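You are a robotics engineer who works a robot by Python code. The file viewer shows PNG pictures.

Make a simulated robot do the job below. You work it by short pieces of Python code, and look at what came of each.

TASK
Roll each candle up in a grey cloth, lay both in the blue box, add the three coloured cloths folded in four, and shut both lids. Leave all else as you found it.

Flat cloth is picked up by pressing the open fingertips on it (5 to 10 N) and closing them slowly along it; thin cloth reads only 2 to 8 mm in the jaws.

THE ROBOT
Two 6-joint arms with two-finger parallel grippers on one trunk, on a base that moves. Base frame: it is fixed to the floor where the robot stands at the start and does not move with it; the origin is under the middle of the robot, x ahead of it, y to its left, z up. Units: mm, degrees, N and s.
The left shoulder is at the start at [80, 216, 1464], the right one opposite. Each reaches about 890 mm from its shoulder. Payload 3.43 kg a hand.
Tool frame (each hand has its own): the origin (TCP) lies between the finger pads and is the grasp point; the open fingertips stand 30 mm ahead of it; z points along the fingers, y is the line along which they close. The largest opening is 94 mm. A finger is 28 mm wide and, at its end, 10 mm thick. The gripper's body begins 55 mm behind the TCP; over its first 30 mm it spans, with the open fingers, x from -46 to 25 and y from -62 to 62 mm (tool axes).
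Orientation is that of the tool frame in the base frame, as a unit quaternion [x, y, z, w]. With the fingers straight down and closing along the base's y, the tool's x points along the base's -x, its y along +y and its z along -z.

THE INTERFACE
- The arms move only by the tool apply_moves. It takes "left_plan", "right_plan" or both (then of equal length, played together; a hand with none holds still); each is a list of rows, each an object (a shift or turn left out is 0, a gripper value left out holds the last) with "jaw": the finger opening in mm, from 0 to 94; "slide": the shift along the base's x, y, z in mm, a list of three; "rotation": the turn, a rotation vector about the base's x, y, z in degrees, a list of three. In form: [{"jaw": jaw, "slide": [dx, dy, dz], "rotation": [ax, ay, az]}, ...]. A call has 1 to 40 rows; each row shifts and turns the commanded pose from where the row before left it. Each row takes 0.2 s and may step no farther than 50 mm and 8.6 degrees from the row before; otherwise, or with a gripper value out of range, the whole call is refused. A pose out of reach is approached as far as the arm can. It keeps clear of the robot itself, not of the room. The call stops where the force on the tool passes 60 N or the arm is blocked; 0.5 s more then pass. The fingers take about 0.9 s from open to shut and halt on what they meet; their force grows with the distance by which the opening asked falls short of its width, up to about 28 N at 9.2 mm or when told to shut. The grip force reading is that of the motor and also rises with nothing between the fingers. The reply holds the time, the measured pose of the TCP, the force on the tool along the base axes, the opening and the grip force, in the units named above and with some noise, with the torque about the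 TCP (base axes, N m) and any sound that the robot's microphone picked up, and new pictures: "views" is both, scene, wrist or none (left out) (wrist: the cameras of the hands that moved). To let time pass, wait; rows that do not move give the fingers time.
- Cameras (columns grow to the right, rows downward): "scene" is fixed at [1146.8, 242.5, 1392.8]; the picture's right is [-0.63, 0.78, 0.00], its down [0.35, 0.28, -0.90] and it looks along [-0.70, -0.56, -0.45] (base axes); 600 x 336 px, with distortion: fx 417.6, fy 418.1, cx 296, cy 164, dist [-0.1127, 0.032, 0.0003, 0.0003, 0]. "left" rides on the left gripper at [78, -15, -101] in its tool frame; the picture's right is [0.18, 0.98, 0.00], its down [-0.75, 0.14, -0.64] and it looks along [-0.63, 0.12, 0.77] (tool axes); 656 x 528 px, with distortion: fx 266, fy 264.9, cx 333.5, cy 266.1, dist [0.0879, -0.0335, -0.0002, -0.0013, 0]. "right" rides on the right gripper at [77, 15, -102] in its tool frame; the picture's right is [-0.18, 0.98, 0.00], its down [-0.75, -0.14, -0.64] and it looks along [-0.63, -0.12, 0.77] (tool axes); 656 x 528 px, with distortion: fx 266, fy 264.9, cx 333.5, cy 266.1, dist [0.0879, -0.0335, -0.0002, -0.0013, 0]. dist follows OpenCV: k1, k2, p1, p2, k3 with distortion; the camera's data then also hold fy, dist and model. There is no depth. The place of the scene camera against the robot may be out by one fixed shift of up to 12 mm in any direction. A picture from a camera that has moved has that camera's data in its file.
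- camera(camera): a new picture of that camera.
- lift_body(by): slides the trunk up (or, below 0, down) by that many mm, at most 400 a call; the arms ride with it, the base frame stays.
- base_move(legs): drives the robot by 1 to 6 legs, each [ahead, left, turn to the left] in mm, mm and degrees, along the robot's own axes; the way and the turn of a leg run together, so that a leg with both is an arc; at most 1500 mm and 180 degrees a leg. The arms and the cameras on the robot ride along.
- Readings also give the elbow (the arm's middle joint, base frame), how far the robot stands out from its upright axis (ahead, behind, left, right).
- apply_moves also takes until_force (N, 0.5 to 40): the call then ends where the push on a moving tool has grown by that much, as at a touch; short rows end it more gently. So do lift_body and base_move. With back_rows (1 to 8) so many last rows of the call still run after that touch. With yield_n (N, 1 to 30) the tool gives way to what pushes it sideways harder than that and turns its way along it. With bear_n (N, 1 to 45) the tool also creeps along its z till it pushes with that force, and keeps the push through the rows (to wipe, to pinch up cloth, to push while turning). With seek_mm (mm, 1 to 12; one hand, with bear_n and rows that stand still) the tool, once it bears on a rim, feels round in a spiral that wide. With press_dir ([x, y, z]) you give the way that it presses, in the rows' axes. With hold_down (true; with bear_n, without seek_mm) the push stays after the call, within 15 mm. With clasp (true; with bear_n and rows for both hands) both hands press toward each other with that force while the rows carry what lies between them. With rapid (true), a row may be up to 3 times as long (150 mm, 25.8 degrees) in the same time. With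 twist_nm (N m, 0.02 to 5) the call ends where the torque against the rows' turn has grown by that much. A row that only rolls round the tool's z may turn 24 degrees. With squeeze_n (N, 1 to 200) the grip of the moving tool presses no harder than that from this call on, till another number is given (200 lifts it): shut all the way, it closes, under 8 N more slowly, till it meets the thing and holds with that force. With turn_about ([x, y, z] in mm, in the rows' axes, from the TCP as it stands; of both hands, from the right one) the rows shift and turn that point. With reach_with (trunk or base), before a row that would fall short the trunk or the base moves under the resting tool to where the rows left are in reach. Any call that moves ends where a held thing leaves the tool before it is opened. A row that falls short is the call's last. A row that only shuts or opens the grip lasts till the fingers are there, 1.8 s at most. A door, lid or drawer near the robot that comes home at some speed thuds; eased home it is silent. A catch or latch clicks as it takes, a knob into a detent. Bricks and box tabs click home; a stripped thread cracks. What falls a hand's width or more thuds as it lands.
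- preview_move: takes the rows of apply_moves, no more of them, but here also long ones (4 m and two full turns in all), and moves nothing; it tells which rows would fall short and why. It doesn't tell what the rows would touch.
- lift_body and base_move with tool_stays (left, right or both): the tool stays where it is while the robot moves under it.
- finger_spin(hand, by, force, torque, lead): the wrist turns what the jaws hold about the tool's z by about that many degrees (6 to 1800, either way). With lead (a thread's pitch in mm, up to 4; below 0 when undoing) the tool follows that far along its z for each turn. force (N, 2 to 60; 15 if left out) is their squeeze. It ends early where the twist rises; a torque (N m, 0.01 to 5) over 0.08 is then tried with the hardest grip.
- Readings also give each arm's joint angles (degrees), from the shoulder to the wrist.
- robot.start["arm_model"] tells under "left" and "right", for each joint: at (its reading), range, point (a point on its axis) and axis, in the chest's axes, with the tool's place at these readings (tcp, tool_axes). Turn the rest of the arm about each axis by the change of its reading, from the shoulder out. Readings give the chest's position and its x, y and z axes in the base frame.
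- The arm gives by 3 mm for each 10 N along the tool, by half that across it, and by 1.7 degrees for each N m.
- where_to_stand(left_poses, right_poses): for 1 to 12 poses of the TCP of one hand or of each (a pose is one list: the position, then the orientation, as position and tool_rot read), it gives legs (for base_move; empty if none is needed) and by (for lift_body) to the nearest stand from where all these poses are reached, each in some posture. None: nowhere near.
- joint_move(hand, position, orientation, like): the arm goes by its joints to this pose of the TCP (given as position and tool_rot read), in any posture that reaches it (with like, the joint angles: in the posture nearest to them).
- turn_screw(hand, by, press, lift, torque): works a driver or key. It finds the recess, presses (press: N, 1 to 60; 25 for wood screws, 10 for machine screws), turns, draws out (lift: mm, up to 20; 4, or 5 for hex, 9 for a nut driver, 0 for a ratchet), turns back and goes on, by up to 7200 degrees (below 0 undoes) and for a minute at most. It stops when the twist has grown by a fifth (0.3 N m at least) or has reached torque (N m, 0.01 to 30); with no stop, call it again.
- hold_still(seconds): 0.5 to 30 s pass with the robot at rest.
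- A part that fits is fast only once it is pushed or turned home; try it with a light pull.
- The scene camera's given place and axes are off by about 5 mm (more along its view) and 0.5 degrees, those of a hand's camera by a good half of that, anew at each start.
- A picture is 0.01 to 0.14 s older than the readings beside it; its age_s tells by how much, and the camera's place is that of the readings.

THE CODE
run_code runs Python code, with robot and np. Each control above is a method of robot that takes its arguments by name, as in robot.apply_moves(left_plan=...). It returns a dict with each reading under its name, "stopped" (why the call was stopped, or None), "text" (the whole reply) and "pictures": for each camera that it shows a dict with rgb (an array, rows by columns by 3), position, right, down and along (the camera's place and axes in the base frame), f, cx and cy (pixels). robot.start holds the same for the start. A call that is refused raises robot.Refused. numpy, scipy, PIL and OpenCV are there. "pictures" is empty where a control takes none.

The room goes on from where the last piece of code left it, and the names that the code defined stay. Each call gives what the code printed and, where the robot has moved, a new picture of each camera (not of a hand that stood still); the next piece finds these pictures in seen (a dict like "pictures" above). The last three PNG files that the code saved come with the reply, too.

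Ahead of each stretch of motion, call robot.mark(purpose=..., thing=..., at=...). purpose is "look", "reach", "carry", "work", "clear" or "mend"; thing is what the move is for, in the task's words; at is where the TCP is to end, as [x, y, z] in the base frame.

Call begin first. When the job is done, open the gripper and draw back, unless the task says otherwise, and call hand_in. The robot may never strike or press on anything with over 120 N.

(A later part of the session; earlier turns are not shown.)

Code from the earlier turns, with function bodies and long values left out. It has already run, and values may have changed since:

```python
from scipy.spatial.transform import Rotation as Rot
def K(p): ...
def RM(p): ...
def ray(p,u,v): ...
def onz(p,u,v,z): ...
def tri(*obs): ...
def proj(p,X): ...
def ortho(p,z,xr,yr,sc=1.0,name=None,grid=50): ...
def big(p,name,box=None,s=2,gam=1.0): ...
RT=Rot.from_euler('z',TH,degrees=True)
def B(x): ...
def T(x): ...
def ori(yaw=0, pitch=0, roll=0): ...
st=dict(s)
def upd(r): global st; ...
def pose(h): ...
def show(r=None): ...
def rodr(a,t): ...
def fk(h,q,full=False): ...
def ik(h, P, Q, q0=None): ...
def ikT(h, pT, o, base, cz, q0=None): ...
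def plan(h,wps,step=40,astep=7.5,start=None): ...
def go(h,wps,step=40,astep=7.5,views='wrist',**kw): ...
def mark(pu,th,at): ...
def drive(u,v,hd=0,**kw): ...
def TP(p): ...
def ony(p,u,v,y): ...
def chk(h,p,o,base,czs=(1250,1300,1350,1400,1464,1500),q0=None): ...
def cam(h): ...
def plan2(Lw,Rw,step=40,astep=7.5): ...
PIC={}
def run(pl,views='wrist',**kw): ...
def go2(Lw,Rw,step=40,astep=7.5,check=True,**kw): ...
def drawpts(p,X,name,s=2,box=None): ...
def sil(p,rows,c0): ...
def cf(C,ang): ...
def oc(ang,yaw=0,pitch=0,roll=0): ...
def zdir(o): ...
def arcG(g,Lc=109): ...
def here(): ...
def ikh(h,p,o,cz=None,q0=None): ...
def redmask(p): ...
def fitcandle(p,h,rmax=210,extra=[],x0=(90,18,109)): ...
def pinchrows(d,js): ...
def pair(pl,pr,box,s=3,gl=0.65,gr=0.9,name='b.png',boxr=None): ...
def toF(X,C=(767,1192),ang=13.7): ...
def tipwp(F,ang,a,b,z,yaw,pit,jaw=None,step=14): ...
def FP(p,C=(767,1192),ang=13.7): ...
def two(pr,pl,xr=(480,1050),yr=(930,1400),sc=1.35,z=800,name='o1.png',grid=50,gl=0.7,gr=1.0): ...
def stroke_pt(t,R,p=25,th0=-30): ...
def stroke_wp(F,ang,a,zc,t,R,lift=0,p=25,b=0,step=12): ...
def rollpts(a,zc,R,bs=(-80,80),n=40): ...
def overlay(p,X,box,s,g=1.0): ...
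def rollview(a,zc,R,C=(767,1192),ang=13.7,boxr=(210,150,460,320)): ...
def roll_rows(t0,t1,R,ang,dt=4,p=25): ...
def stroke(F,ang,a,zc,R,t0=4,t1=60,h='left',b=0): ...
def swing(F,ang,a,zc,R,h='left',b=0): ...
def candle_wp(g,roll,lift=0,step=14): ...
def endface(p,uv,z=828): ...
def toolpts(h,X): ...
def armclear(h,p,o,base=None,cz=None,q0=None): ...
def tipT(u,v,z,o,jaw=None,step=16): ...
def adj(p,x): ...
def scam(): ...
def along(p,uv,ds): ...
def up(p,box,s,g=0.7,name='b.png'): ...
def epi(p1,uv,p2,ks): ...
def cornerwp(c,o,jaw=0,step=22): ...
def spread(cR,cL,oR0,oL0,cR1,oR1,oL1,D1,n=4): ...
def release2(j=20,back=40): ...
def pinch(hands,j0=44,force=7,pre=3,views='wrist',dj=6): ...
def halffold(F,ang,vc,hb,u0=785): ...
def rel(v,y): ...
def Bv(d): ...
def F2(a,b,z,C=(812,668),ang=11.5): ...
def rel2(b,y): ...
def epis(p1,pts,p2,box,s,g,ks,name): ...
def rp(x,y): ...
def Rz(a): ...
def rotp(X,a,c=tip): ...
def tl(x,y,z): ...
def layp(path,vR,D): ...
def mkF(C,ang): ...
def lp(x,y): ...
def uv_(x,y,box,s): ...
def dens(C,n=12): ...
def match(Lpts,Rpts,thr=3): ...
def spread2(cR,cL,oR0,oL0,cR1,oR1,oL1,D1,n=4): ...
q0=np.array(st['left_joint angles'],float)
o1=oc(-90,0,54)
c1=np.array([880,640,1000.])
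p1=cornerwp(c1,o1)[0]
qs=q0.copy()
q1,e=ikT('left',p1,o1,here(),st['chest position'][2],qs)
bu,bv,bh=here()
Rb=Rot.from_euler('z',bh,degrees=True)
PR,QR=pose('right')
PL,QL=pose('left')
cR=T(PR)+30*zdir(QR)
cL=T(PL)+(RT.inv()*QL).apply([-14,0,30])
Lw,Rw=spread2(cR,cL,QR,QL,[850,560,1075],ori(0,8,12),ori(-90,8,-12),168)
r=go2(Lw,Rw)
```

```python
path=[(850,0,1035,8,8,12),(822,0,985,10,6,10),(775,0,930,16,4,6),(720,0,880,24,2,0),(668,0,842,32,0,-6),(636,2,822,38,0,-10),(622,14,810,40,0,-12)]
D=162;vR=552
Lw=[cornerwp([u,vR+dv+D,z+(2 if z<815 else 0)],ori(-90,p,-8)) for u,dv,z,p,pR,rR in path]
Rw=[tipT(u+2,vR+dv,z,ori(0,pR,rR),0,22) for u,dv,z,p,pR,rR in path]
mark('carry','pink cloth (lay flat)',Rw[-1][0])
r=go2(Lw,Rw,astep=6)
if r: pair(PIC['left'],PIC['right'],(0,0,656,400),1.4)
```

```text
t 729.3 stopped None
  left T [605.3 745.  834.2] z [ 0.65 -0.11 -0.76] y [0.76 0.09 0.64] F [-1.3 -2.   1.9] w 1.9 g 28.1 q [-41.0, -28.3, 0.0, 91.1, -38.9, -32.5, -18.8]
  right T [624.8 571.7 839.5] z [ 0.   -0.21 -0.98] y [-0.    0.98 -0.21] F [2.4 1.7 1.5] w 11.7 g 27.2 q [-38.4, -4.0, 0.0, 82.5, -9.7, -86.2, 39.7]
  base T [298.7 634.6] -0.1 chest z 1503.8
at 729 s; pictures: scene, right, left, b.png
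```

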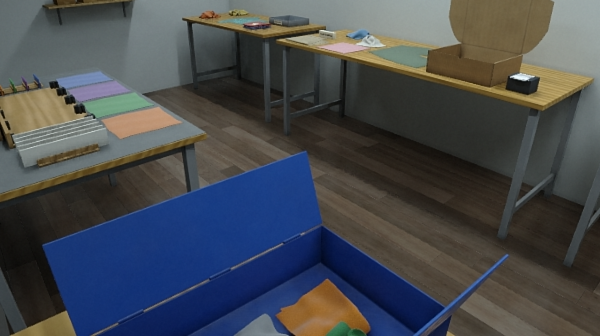

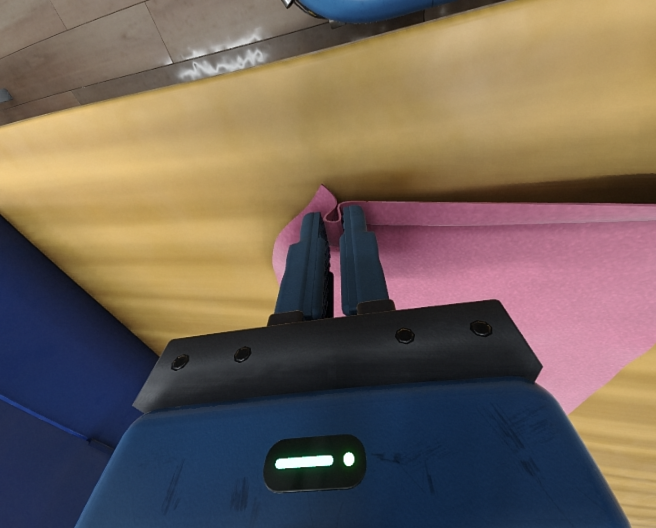

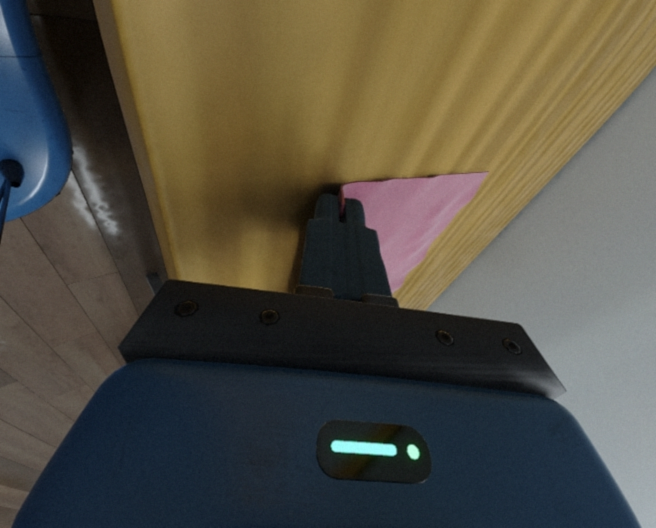

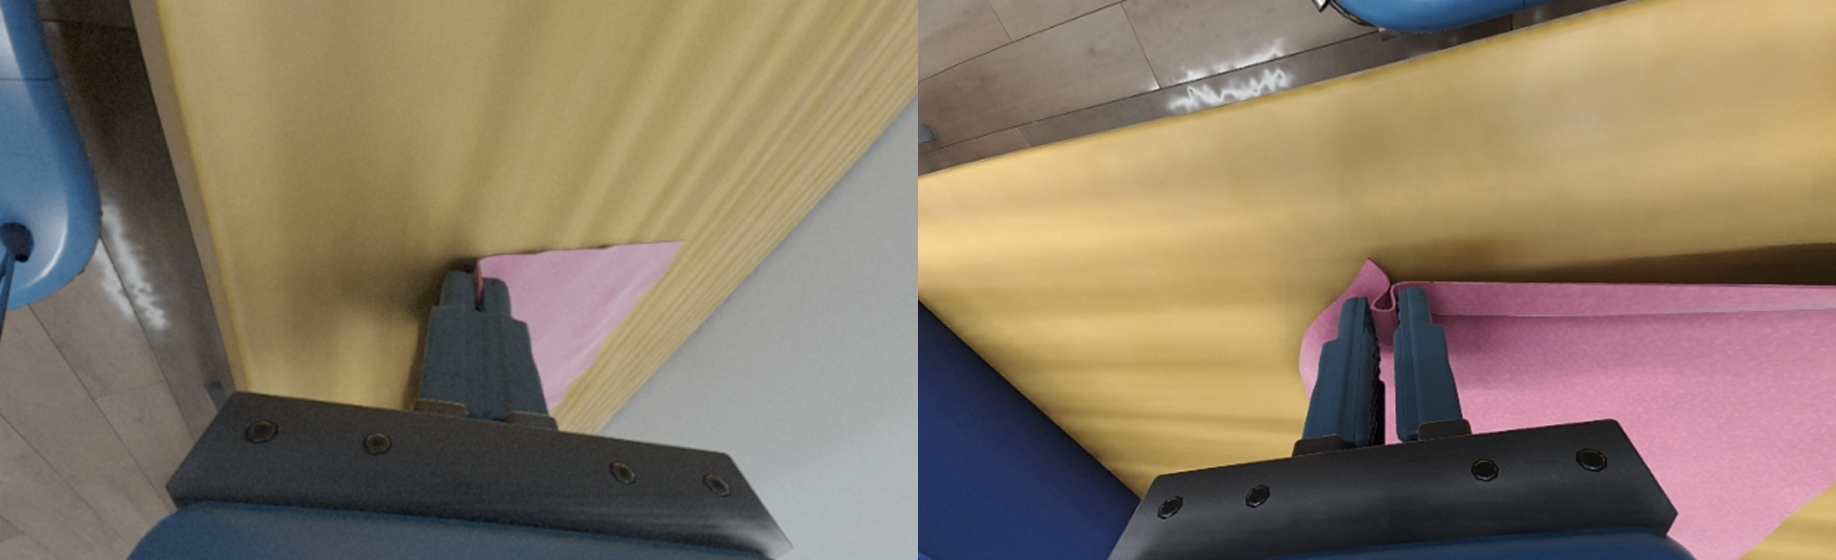

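```python
mark('clear','pink cloth',[720,580,930])
PL,QL=pose('left');pL=T(PL);zL=zdir(QL)
Rw=[tipT(624,566,804,ori(0,0,-5),0,8),tipT(624,561,803,ori(0,0,2),22,8),tipT(624,554,803,ori(0,0,4),34,8),tipT(624,548,803,ori(0,0,4),44,8),tipT(624,545,804,ori(0,0,4),44,8),tipT(624,543,830,ori(0,0,4),44,14),tipT(630,545,860,ori(8,0,2),44,30)]
Lw=[(pL,None,0),(pL,None,0),(pL,None,0),(pL+[0,0,1],None,18),(pL+[0,0,3],None,18),(pL+[0,0,4]-26*zL,None,18,14),(pL+[0,0,14]-45*zL,None,18,25)]
r=go2(Lw,Rw,views='none')
mark('reach','pink cloth middle line',[740,575,930])
r=go2([([720,725,935],ori(-90,4),44)],[([720,570,935],ori(90,4),44)],astep=8.4)
if r:
    pl,pr=PIC['left'],PIC['right']
    two(pr,pl,(570,900),(480,820),2.4,802,grid=20)
```

```text
t 731.9 stopped None
  left T [574.8 752.3 880.8] z [ 0.64 -0.11 -0.76] y [0.76 0.09 0.64] F [-1.3  0.9  0.6] w 18.0 g 0.2 q [-49.3, -35.6, 0.0, 104.0, -38.7, -41.6, -14.7]
  right T [629.2 543.3 889.4] z [ 0.    0.03 -1.  ] y [-0.14  0.99  0.03] F [ 0.1 -1.7  0.4] w 43.6 g 0.1 q [-24.9, -12.0, 0.0, 100.1, 1.7, -87.4, 17.1]
  base T [298.7 634.6] -0.1 chest z 1503.7
t 734.4 stopped None
  left T [719.9 724.8 934.8] z [ 0.07  0.   -1.  ] y [1.   0.   0.07] F [-0.2  0.7  0. ] w 43.9 g 0.1 q [-21.1, -0.8, 0.0, 97.1, -1.5, -92.7, -69.0]
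  right T [720.  569.9 935.3] z [ 0.07 -0.   -1.  ] y [-1.   -0.   -0.07] F [1.5 0.1 0.2] w 43.6 g 0.1 q [-24.7, 0.6, 0.0, 95.6, -1.9, -92.7, -65.4]
  base T [298.7 634.6] -0.1 chest z 1503.8
at 734 s; pictures: scene, right, left, o1.png
```

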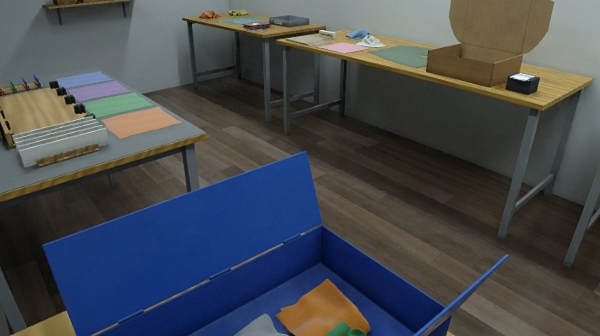

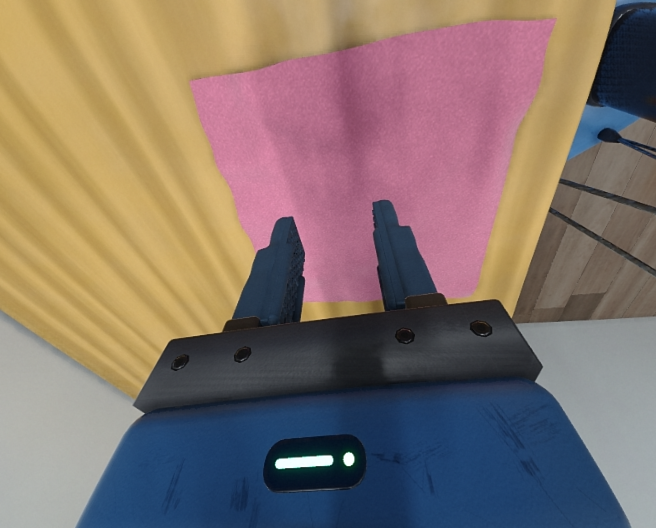

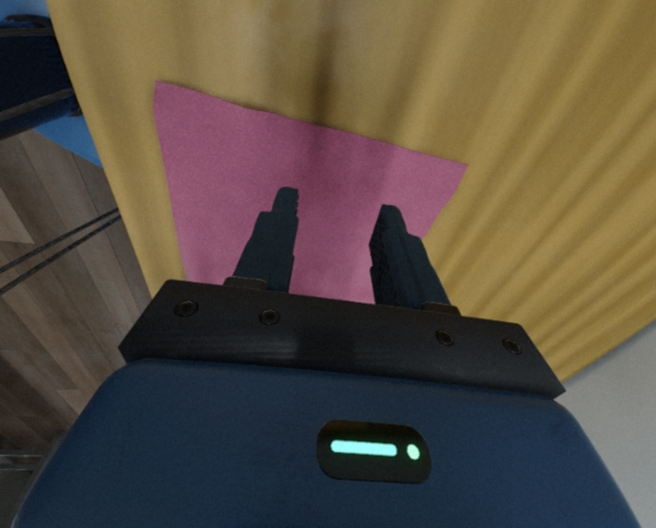

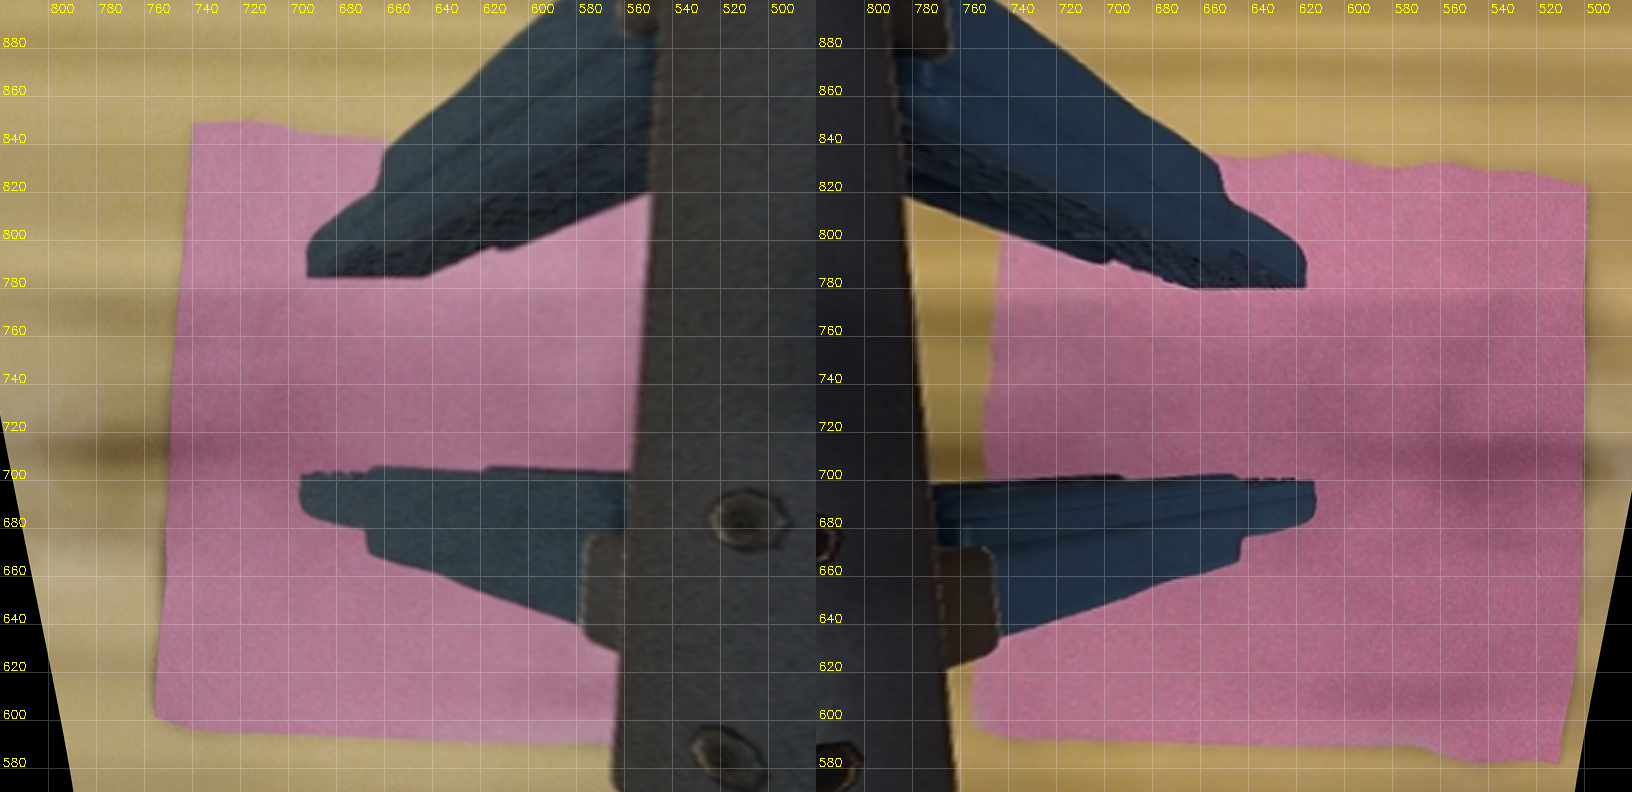

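```python
ang=-4.8
F=mkF(np.array([713,626.]),ang)
print(F(0,68,835),F(0,-68,835))
mark('reach','pink cloth middle line',F(0,-68,834))
r=go2([(F(0,68,860),oc(ang,-90),44,35),(F(0,68,834.5),oc(ang,-90),44,14)],[(F(0,-68,860),oc(ang,90),44,35),(F(0,-68,834.5),oc(ang,90),44,14)],views='none')
mark('work','pink cloth (pinch up the middle line)',F(0,-68,832))
r=pinch(['left','right'],44,7)
pair(PIC['left'],PIC['right'],(100,0,560,330),1.9)
```

```text
[718.69009335 693.76151443 835.        ] [707.30990665 558.23848557 835.        ]
t 735.9 stopped None
  left T [719.5 693.2 834.1] z [-0.  0. -1.] y [ 1.   -0.08 -0.  ] F [-0.7  0.3  1.6] w 43.9 g 0.1 q [-24.9, 6.3, 0.0, 70.5, -0.1, -77.1, -69.9]
  right T [707.7 558.7 833.9] z [ 0. -0. -1.] y [-1.    0.08 -0.  ] F [-0.2 -0.1  2. ] w 43.6 g 0.0 q [-22.9, 2.9, 0.0, 74.6, -0.2, -77.6, -62.2]
  base T [298.7 634.6] -0.1 chest z 1503.8
t 747.0 stopped None
  left T [718.8 693.1 831.5] z [-0.  0. -1.] y [ 1.   -0.08 -0.  ] F [-2.   1.2  7.8] w 2.2 g 19.8 q [-24.9, 6.5, 0.0, 69.7, -0.1, -76.4, -69.8]
  right T [706.5 558.4 831.6] z [ 0.  0. -1.] y [-1.    0.08  0.  ] F [1.2 1.2 4.8] w 2.2 g 23.7 q [-22.8, 3.0, 0.0, 74.0, 0.0, -77.0, -62.4]
  base T [298.7 634.6] -0.1 chest z 1503.8
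at 747 s; pictures: scene, right, left, b.png
```

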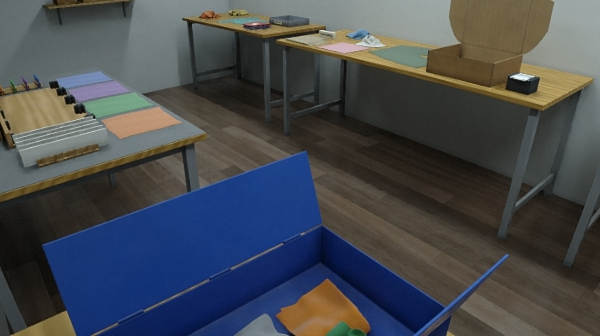

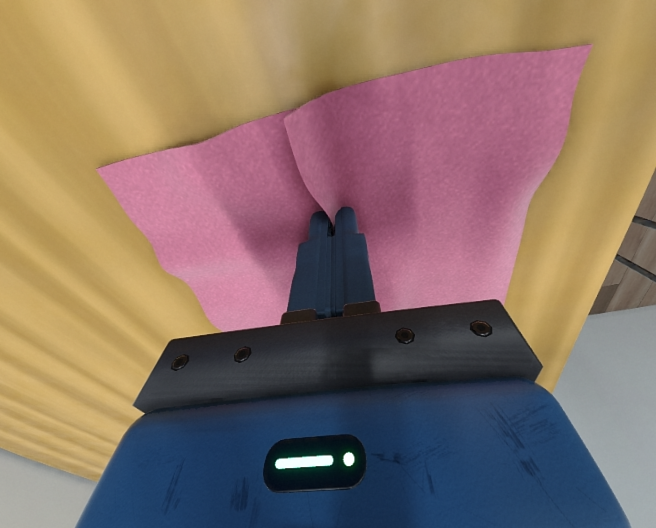

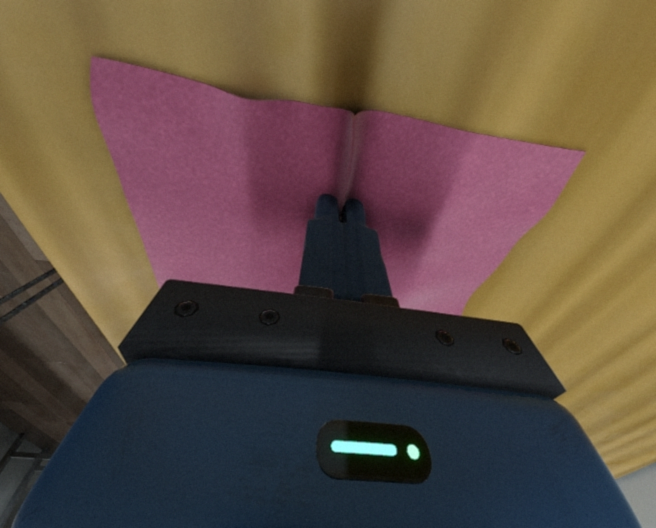

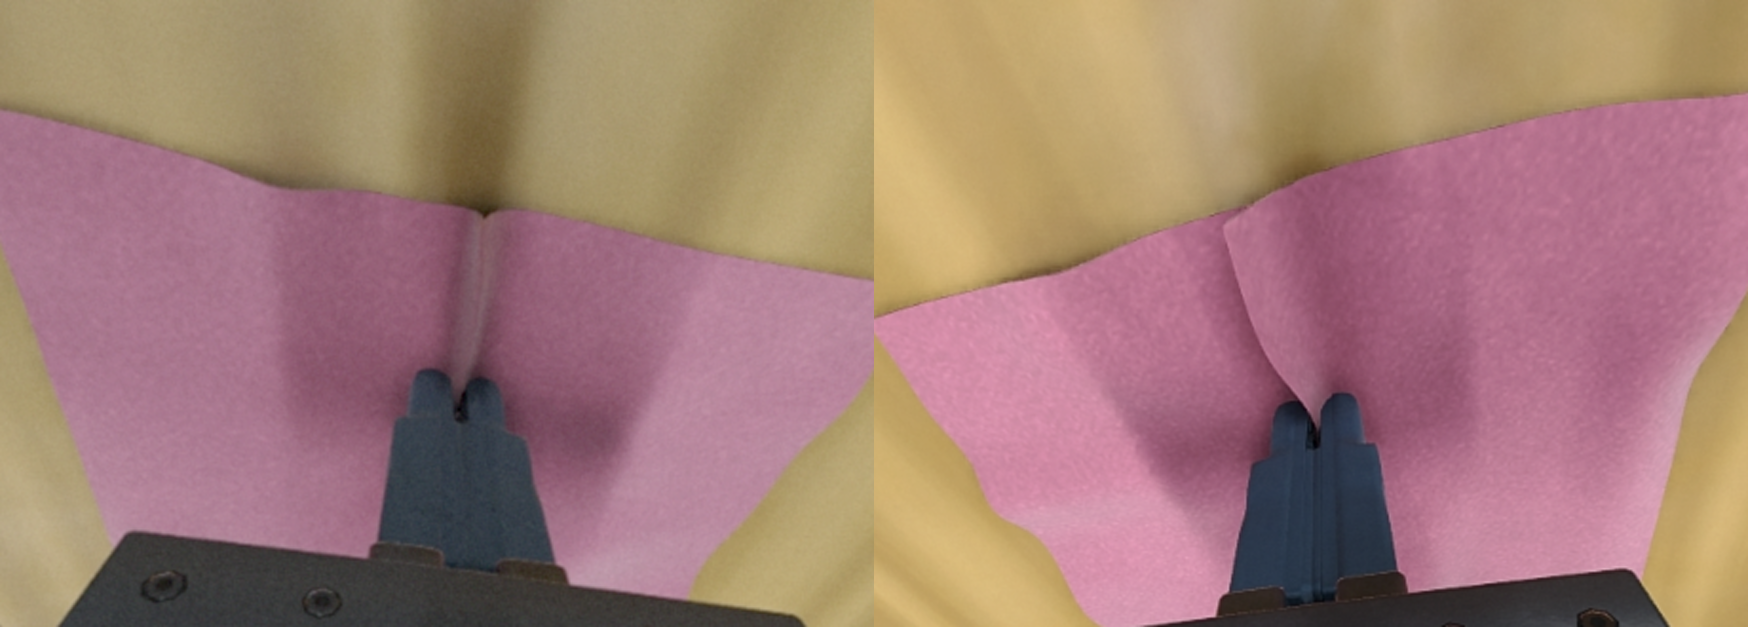

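```python
r=halffold(F,ang,640,68,u0=795)
if r: pair(PIC['left'],PIC['right'],(100,0,560,330),1.9)
```

```text
t 749.3 stopped None
  left T [794.4 708.6 962. ] z [ 0.  0. -1.] y [ 1.   -0.01  0.  ] F [-0.3 -0.2  1.4] w 2.2 g 19.1 q [-19.0, 13.4, 0.0, 84.5, -0.1, -97.8, -71.5]
  right T [796.1 571.7 964.2] z [ 0.  0. -1.] y [-1.  0. -0.] F [-0.3 -1.3  0.7] w 2.2 g 23.7 q [-19.9, 14.2, 0.0, 83.8, 0.1, -97.9, -69.8]
  base T [298.7 634.6] -0.1 chest z 1503.8
t 754.3 stopped None
  left T [641.2 707.2 840.3] z [ 0.64 -0.01 -0.77] y [0.77 0.   0.64] F [-0.9  0.8  0.9] w 2.2 g 19.2 q [-47.2, -19.6, 0.0, 87.8, -40.3, -46.0, -19.9]
  right T [639.9 571.9 839. ] z [ 0.64  0.   -0.77] y [-0.77 -0.   -0.64] F [ 0.8 -1.5  0.1] w 2.2 g 23.2 q [-49.2, -18.7, 0.0, 86.9, -40.9, -47.6, -18.2]
  base T [298.7 634.6] -0.1 chest z 1503.8
at 754 s; pictures: scene, right, left, c.png, b.png
```

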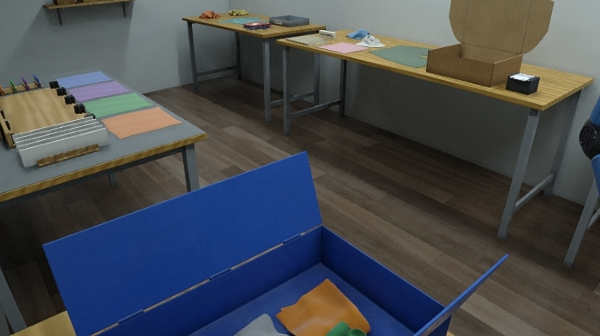

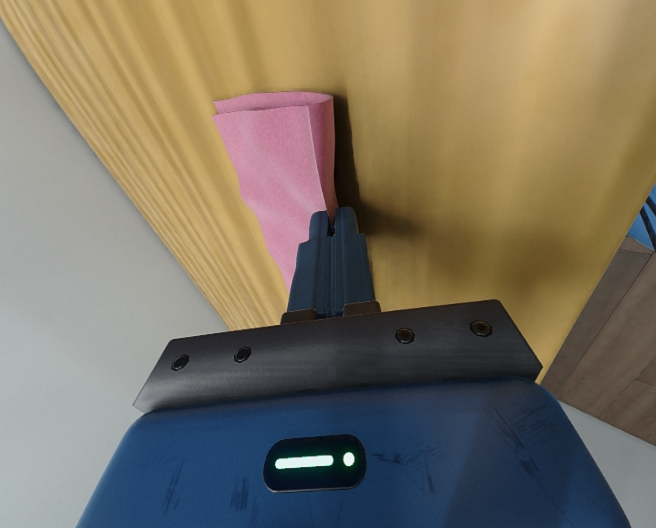

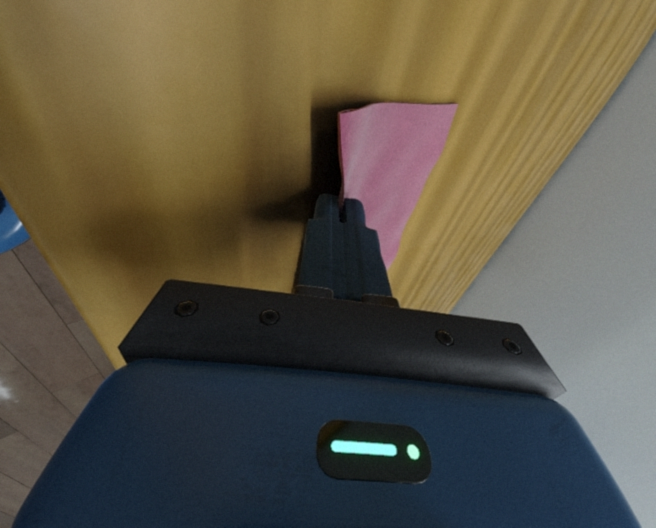

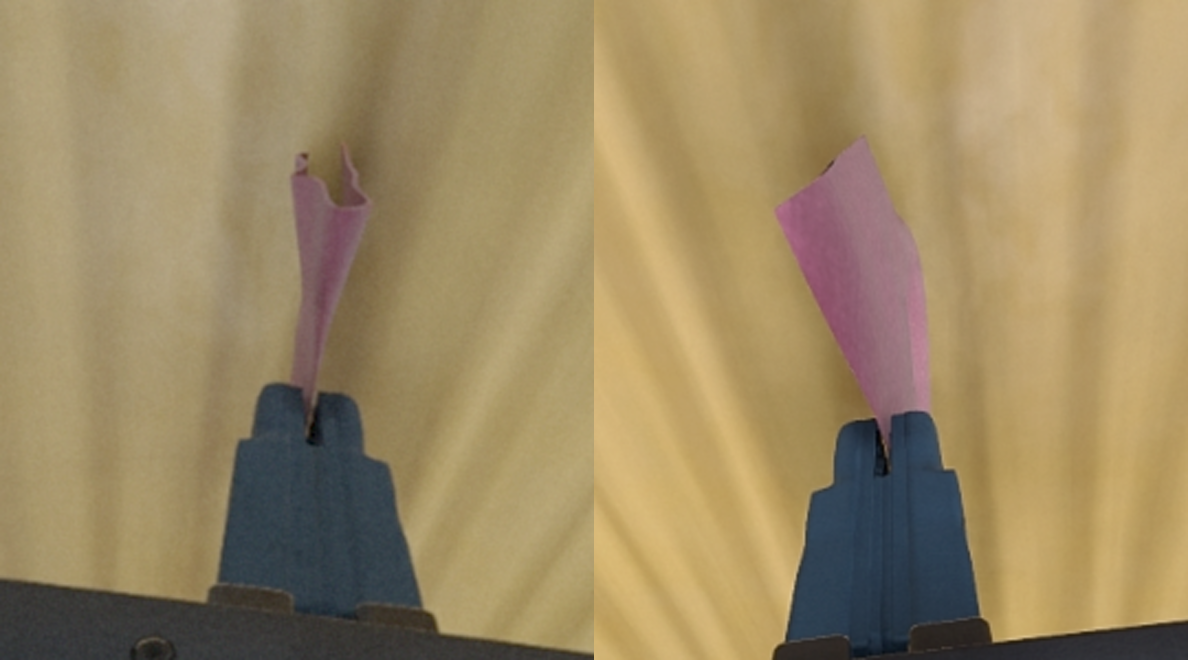

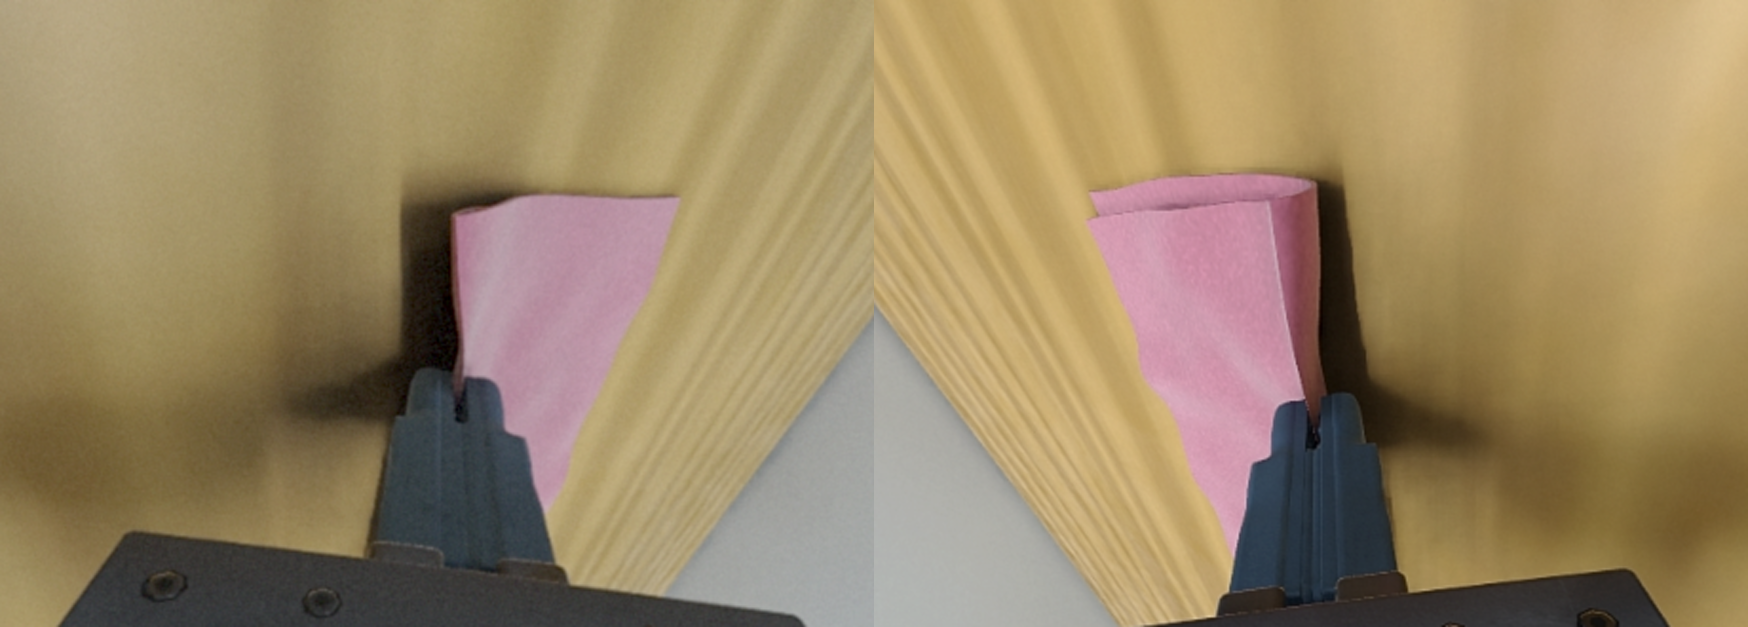

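```python
r=release2(18,38)
mark('reach','pink cloth strip middle',[712,640,930])
r=go2([([640,770,905],oc(-90,10,15),30),([700,830,930],oc(-90,0,32),60)],[([640,580,910],ori(60,22),40),([712,640,935],ori(0,0),64)],astep=8.4)
if r:
    pl,pr=PIC['left'],PIC['right']
    two(pr,pl,(600,820),(490,800),2.8,806,grid=20)
```

```text
t 755.9 stopped None
  left T [616.6 708.1 868.7] z [ 0.64 -0.01 -0.77] y [0.77 0.   0.64] F [-0.6  0.2  0.7] w 18.3 g 0.1 q [-52.7, -24.0, 0.0, 96.4, -39.5, -52.5, -18.1]
  right T [615.2 571.5 868.8] z [ 0.64  0.   -0.77] y [-0.77 -0.   -0.64] F [-0.1 -1.2  0.6] w 18.3 g 0.1 q [-54.9, -23.0, 0.0, 95.8, -39.9, -54.6, -16.8]
  base T [298.7 634.6] -0.1 chest z 1503.7
t 759.3 stopped None
  left T [700.4 829.6 929.3] z [-0.   -0.53 -0.85] y [ 1.  0. -0.] F [-0.3 -0.2  2.2] w 60.3 g 0.0 q [15.0, -3.1, 0.0, 93.2, 31.0, -98.1, -102.7]
  right T [712.5 640.1 934.7] z [-0.01 -0.   -1.  ] y [-0.  1. -0.] F [ 0.9 -0.5  0.6] w 64.3 g 0.1 q [-33.3, 7.3, 0.0, 87.7, 0.0, -95.5, 33.2]
  base T [298.8 634.6] -0.1 chest z 1503.8
at 759 s; pictures: scene, right, left, o1.png
```

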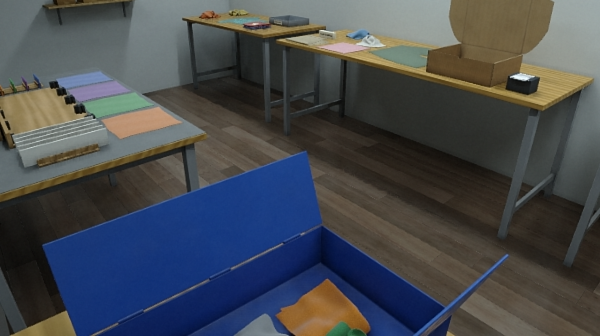

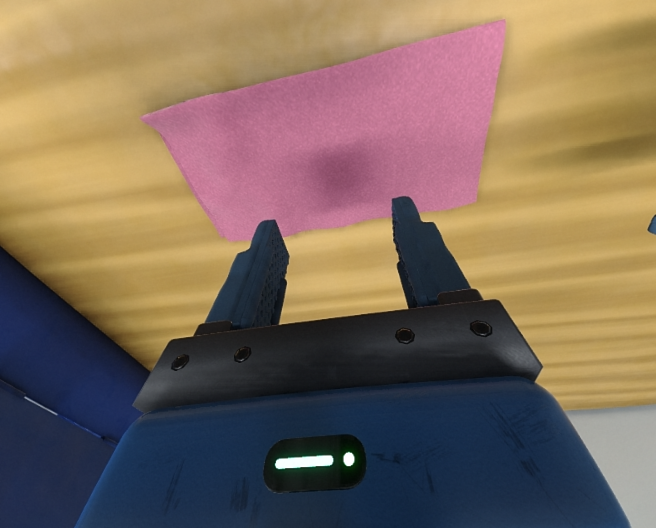

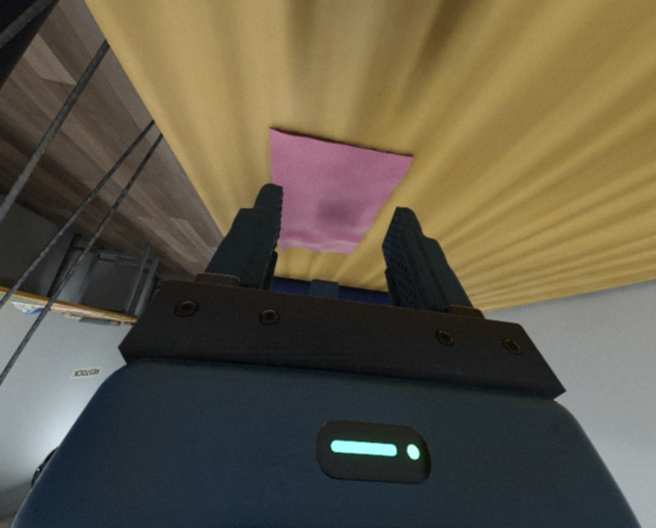

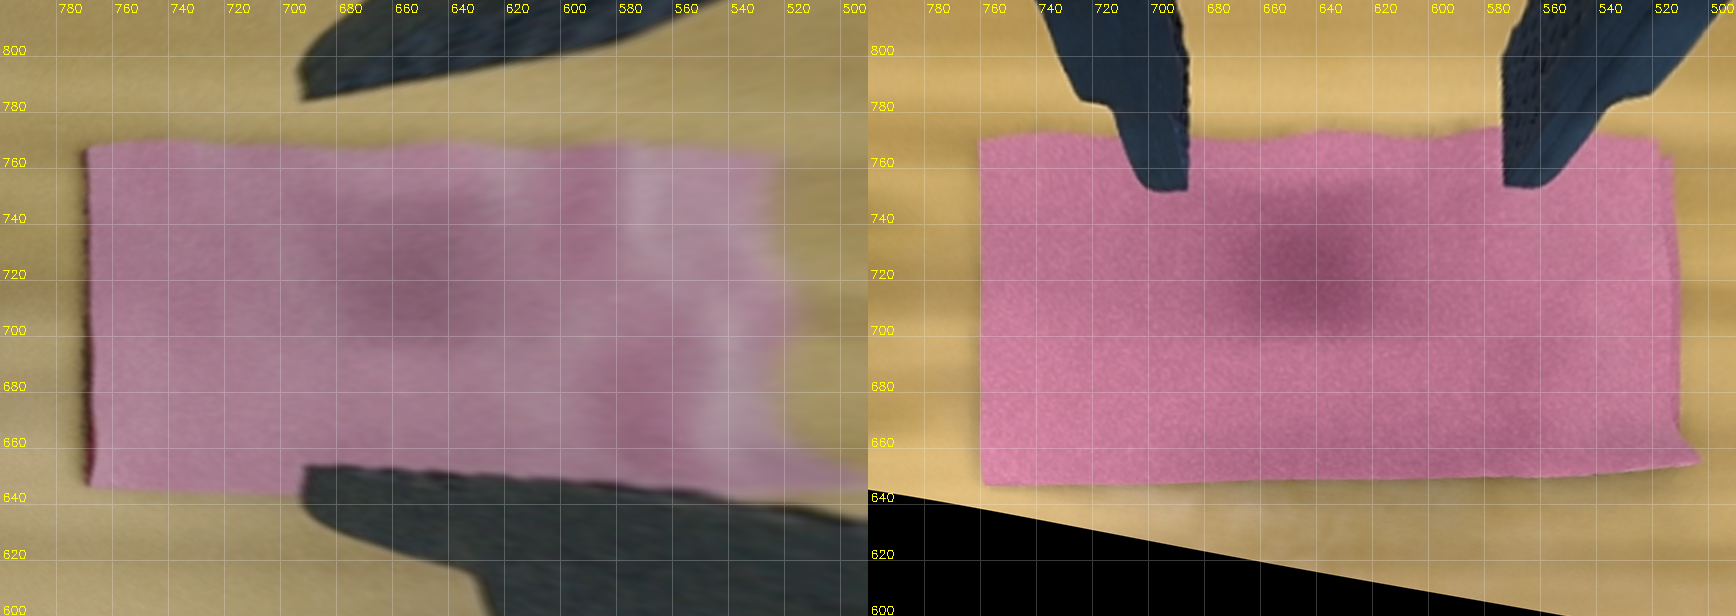

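```python
mark('reach','pink cloth strip middle',[709,639,836])
r=go2([([705,822,895],oc(-90,0,42),60,20)],[([709,639,862],ori(0.5,0),66,35),([709,639,836],ori(0.5,0),66,13)],views='none')
mark('work','pink cloth (pinch up the strip)',[709,639,833])
r=pinch(['right'],66,9)
pl=cam('left')
pair(pl,PIC['right'],(60,0,620,330),1.55)
```

```text
t 760.8 stopped None
  left T [705.3 822.2 895.3] z [-0.   -0.67 -0.74] y [ 1. -0.  0.] F [0.5 0.6 2.1] w 60.3 g 0.0 q [18.3, 0.5, 0.0, 79.0, 39.6, -94.3, -110.8]
  right T [708.9 638.5 835.3] z [-0. -0. -1.] y [-0.  1. -0.] F [ 0.5 -0.6  0.5] w 64.3 g 0.0 q [-33.4, 9.7, 0.0, 66.3, 0.1, -76.2, 33.2]
  base T [298.7 634.6] -0.1 chest z 1503.8
t 770.1 stopped None
  left T [704.8 821.9 895.8] z [-0.   -0.67 -0.74] y [ 1. -0.  0.] F [1.  0.4 2.4] w 60.3 g 0.1 q [18.3, 0.5, 0.0, 79.0, 39.6, -94.3, -110.8]
  right T [709.1 639.2 832.7] z [ 0.01 -0.   -1.  ] y [-0.01  1.   -0.  ] F [ 0.2 -3.6  8.9] w 11.7 g 27.1 q [-33.6, 10.0, 0.0, 65.4, -0.3, -75.3, 33.4]
  base T [298.7 634.6] -0.1 chest z 1503.8
at 770 s; pictures: scene, right, left, b.png
```

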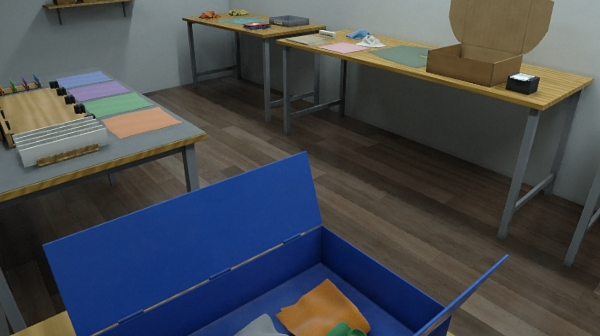

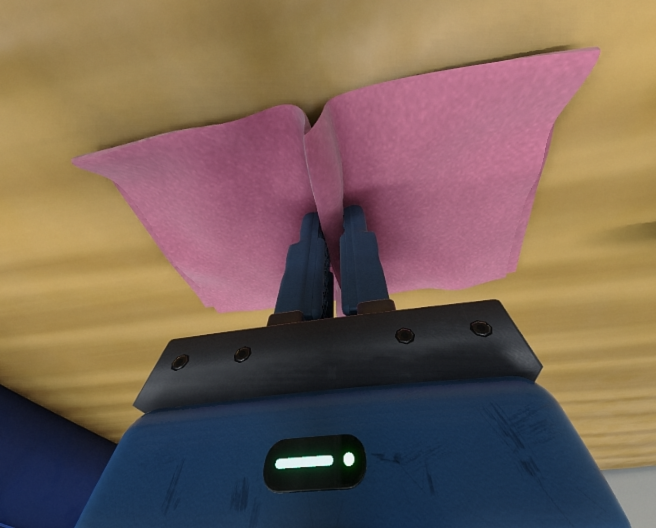

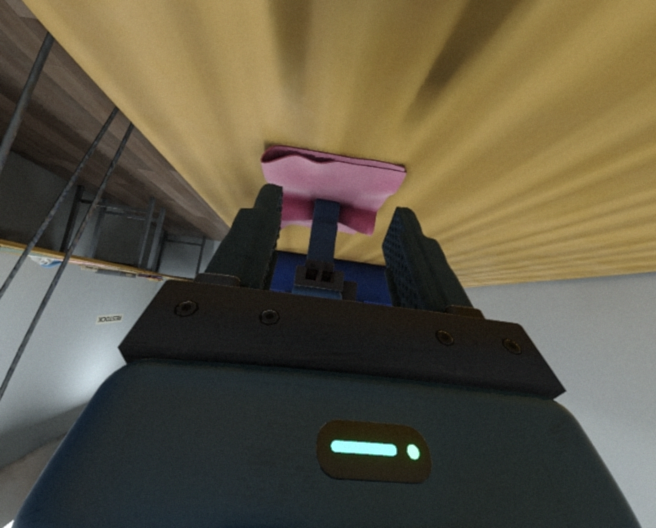

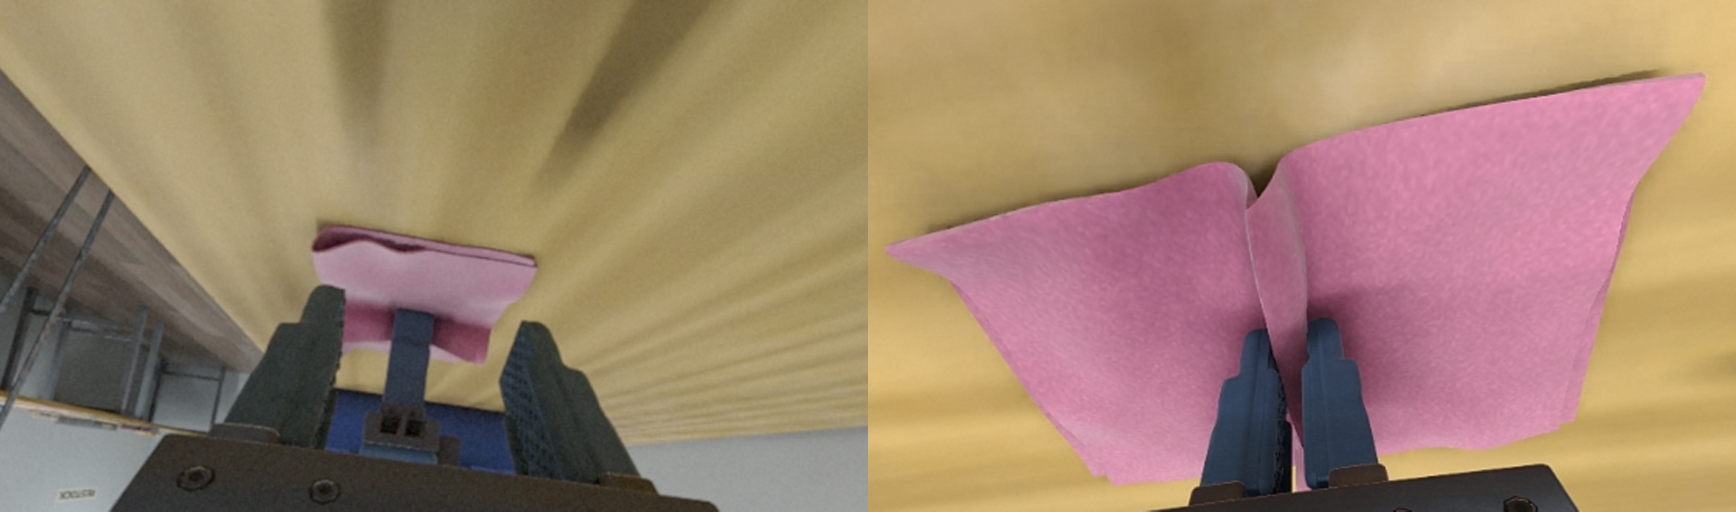

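```python
mark('carry','pink cloth folded in four',[680,620,1000])
r=go2([([700,822,905],oc(-90,0,46),60,20),([670,810,960],oc(-90,0,62),60,20)],[([709,639,880],ori(0.5,0),0,9),([680,625,1005],ori(0,4),0,13)])
if r: pair(PIC['left'],PIC['right'],(160,20,500,320),2.5)
```

```text
t 773.8 stopped None
  left T [670.  810.4 959.7] z [-0.   -0.88 -0.47] y [ 1.  0. -0.] F [0.1 1.5 1.4] w 60.3 g 0.1 q [25.6, -3.3, 0.0, 84.8, 56.7, -107.9, -110.2]
  right T [ 679.9  624.8 1001.8] z [ 0.06 -0.   -1.  ] y [-0.  1. -0.] F [ 0.6 -0.9  0.5] w 11.4 g 25.7 q [-35.3, 0.7, 0.0, 107.6, -2.2, -105.4, 34.7]
  base T [298.7 634.6] -0.1 chest z 1503.8
at 775 s; pictures: scene, right, left, b.png
```

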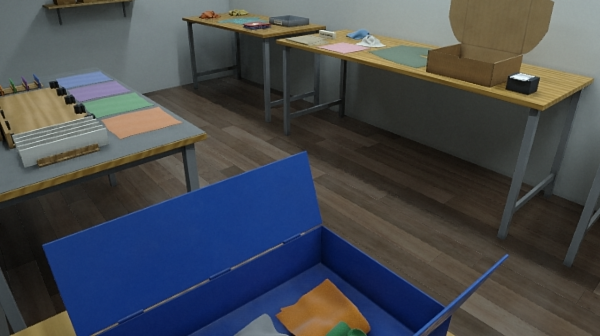

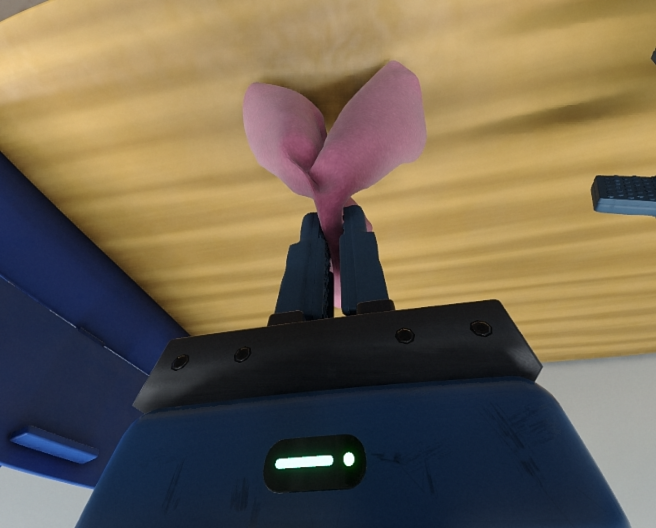

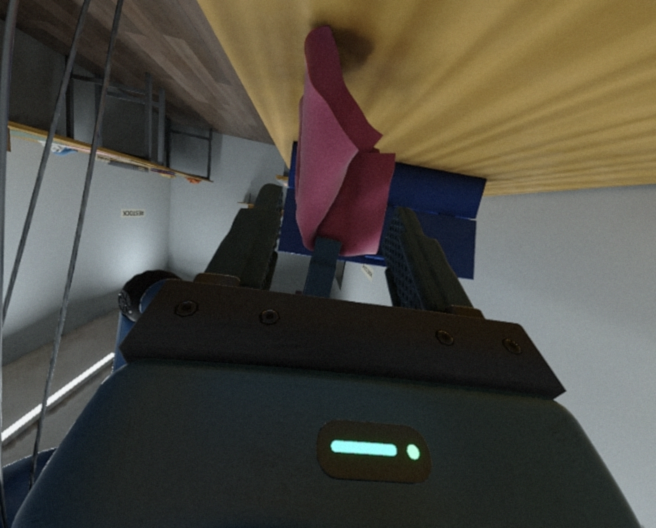

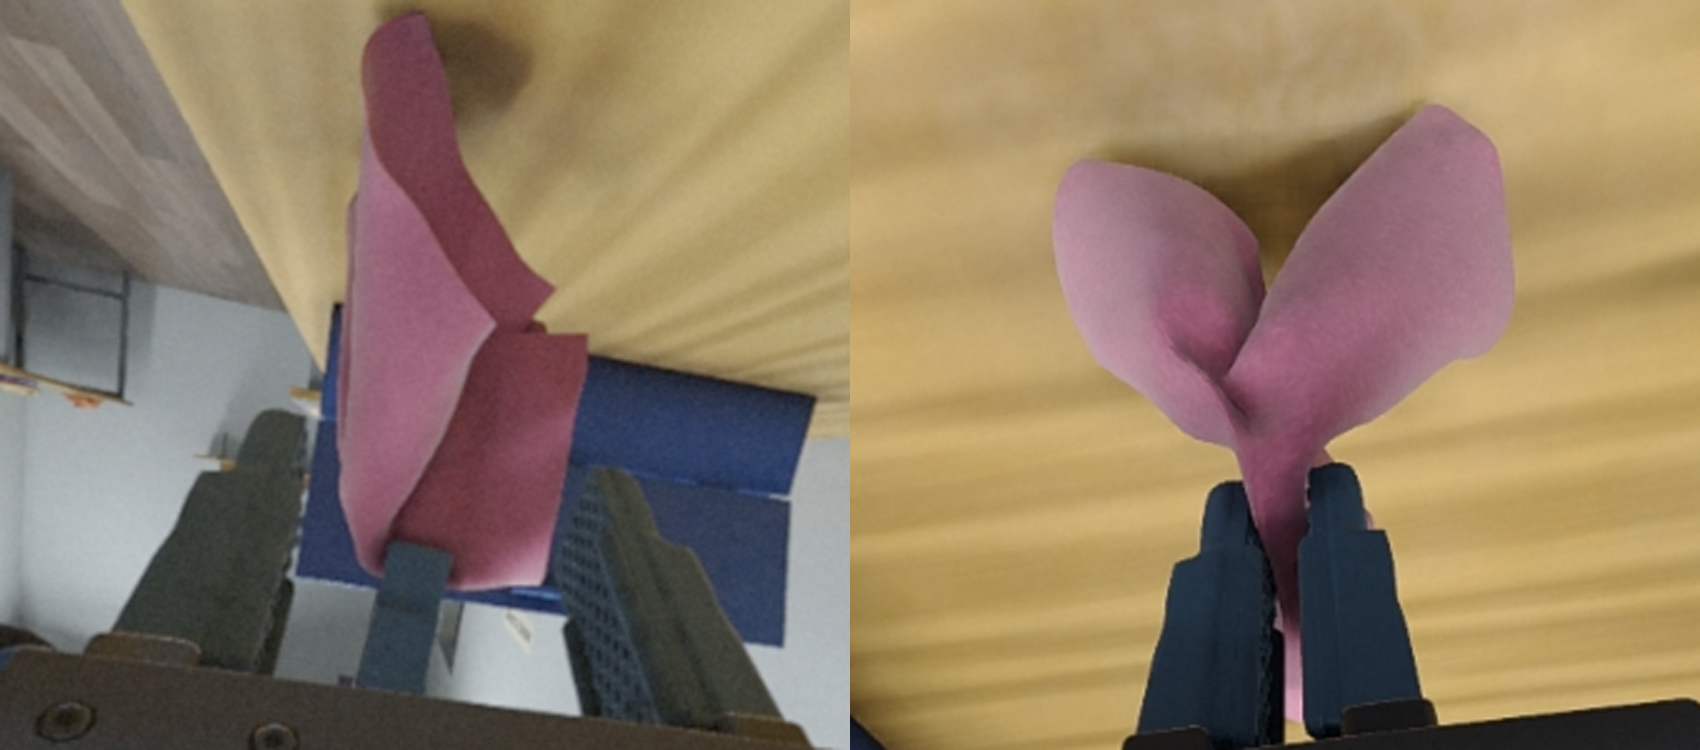

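```python
pl=cam('left');pr=cam('right')
bl=(270,10,430,280);br=(230,45,440,330)
up(pl,bl,4.5,0.55,'l.png')
up(pr,br,4.2,0.8,'r.png')
P,Q=pose('right');tip=T(P)+30*zdir(Q);print(tip)
# where the ends lay after the pinch
p0=dict(pr);Q0=ori(0.5,0);P0=np.array([709.1,639.2,832.7]);Rr=(RT.inv()*Q0)*(RT.inv()*Q).inv()
print({k:(v if k!='rgb' else None) for k,v in pr.items()})
```

```text
[681.74824827 624.70886135 971.85500659]
{'position': array([ 596.52457197,  638.94304522, 1098.1       ]), 'right': array([0.18305411, 0.98304598, 0.0106    ]), 'down': array([ 0.71336322, -0.14025307,  0.6866    ]), 'along': array([ 0.67640047, -0.11808812, -0.727     ]), 'f': 266.0, 'cx': 333.5, 'cy': 266.1, 'fy': 264.9, 'dist': array([ 0.0879, -0.0335, -0.0002, -0.0013,  0.    ]), 'model': 'radial', 'age_s': 0.117, 'rgb': None}
at 775 s; pictures: l.png, r.png
```

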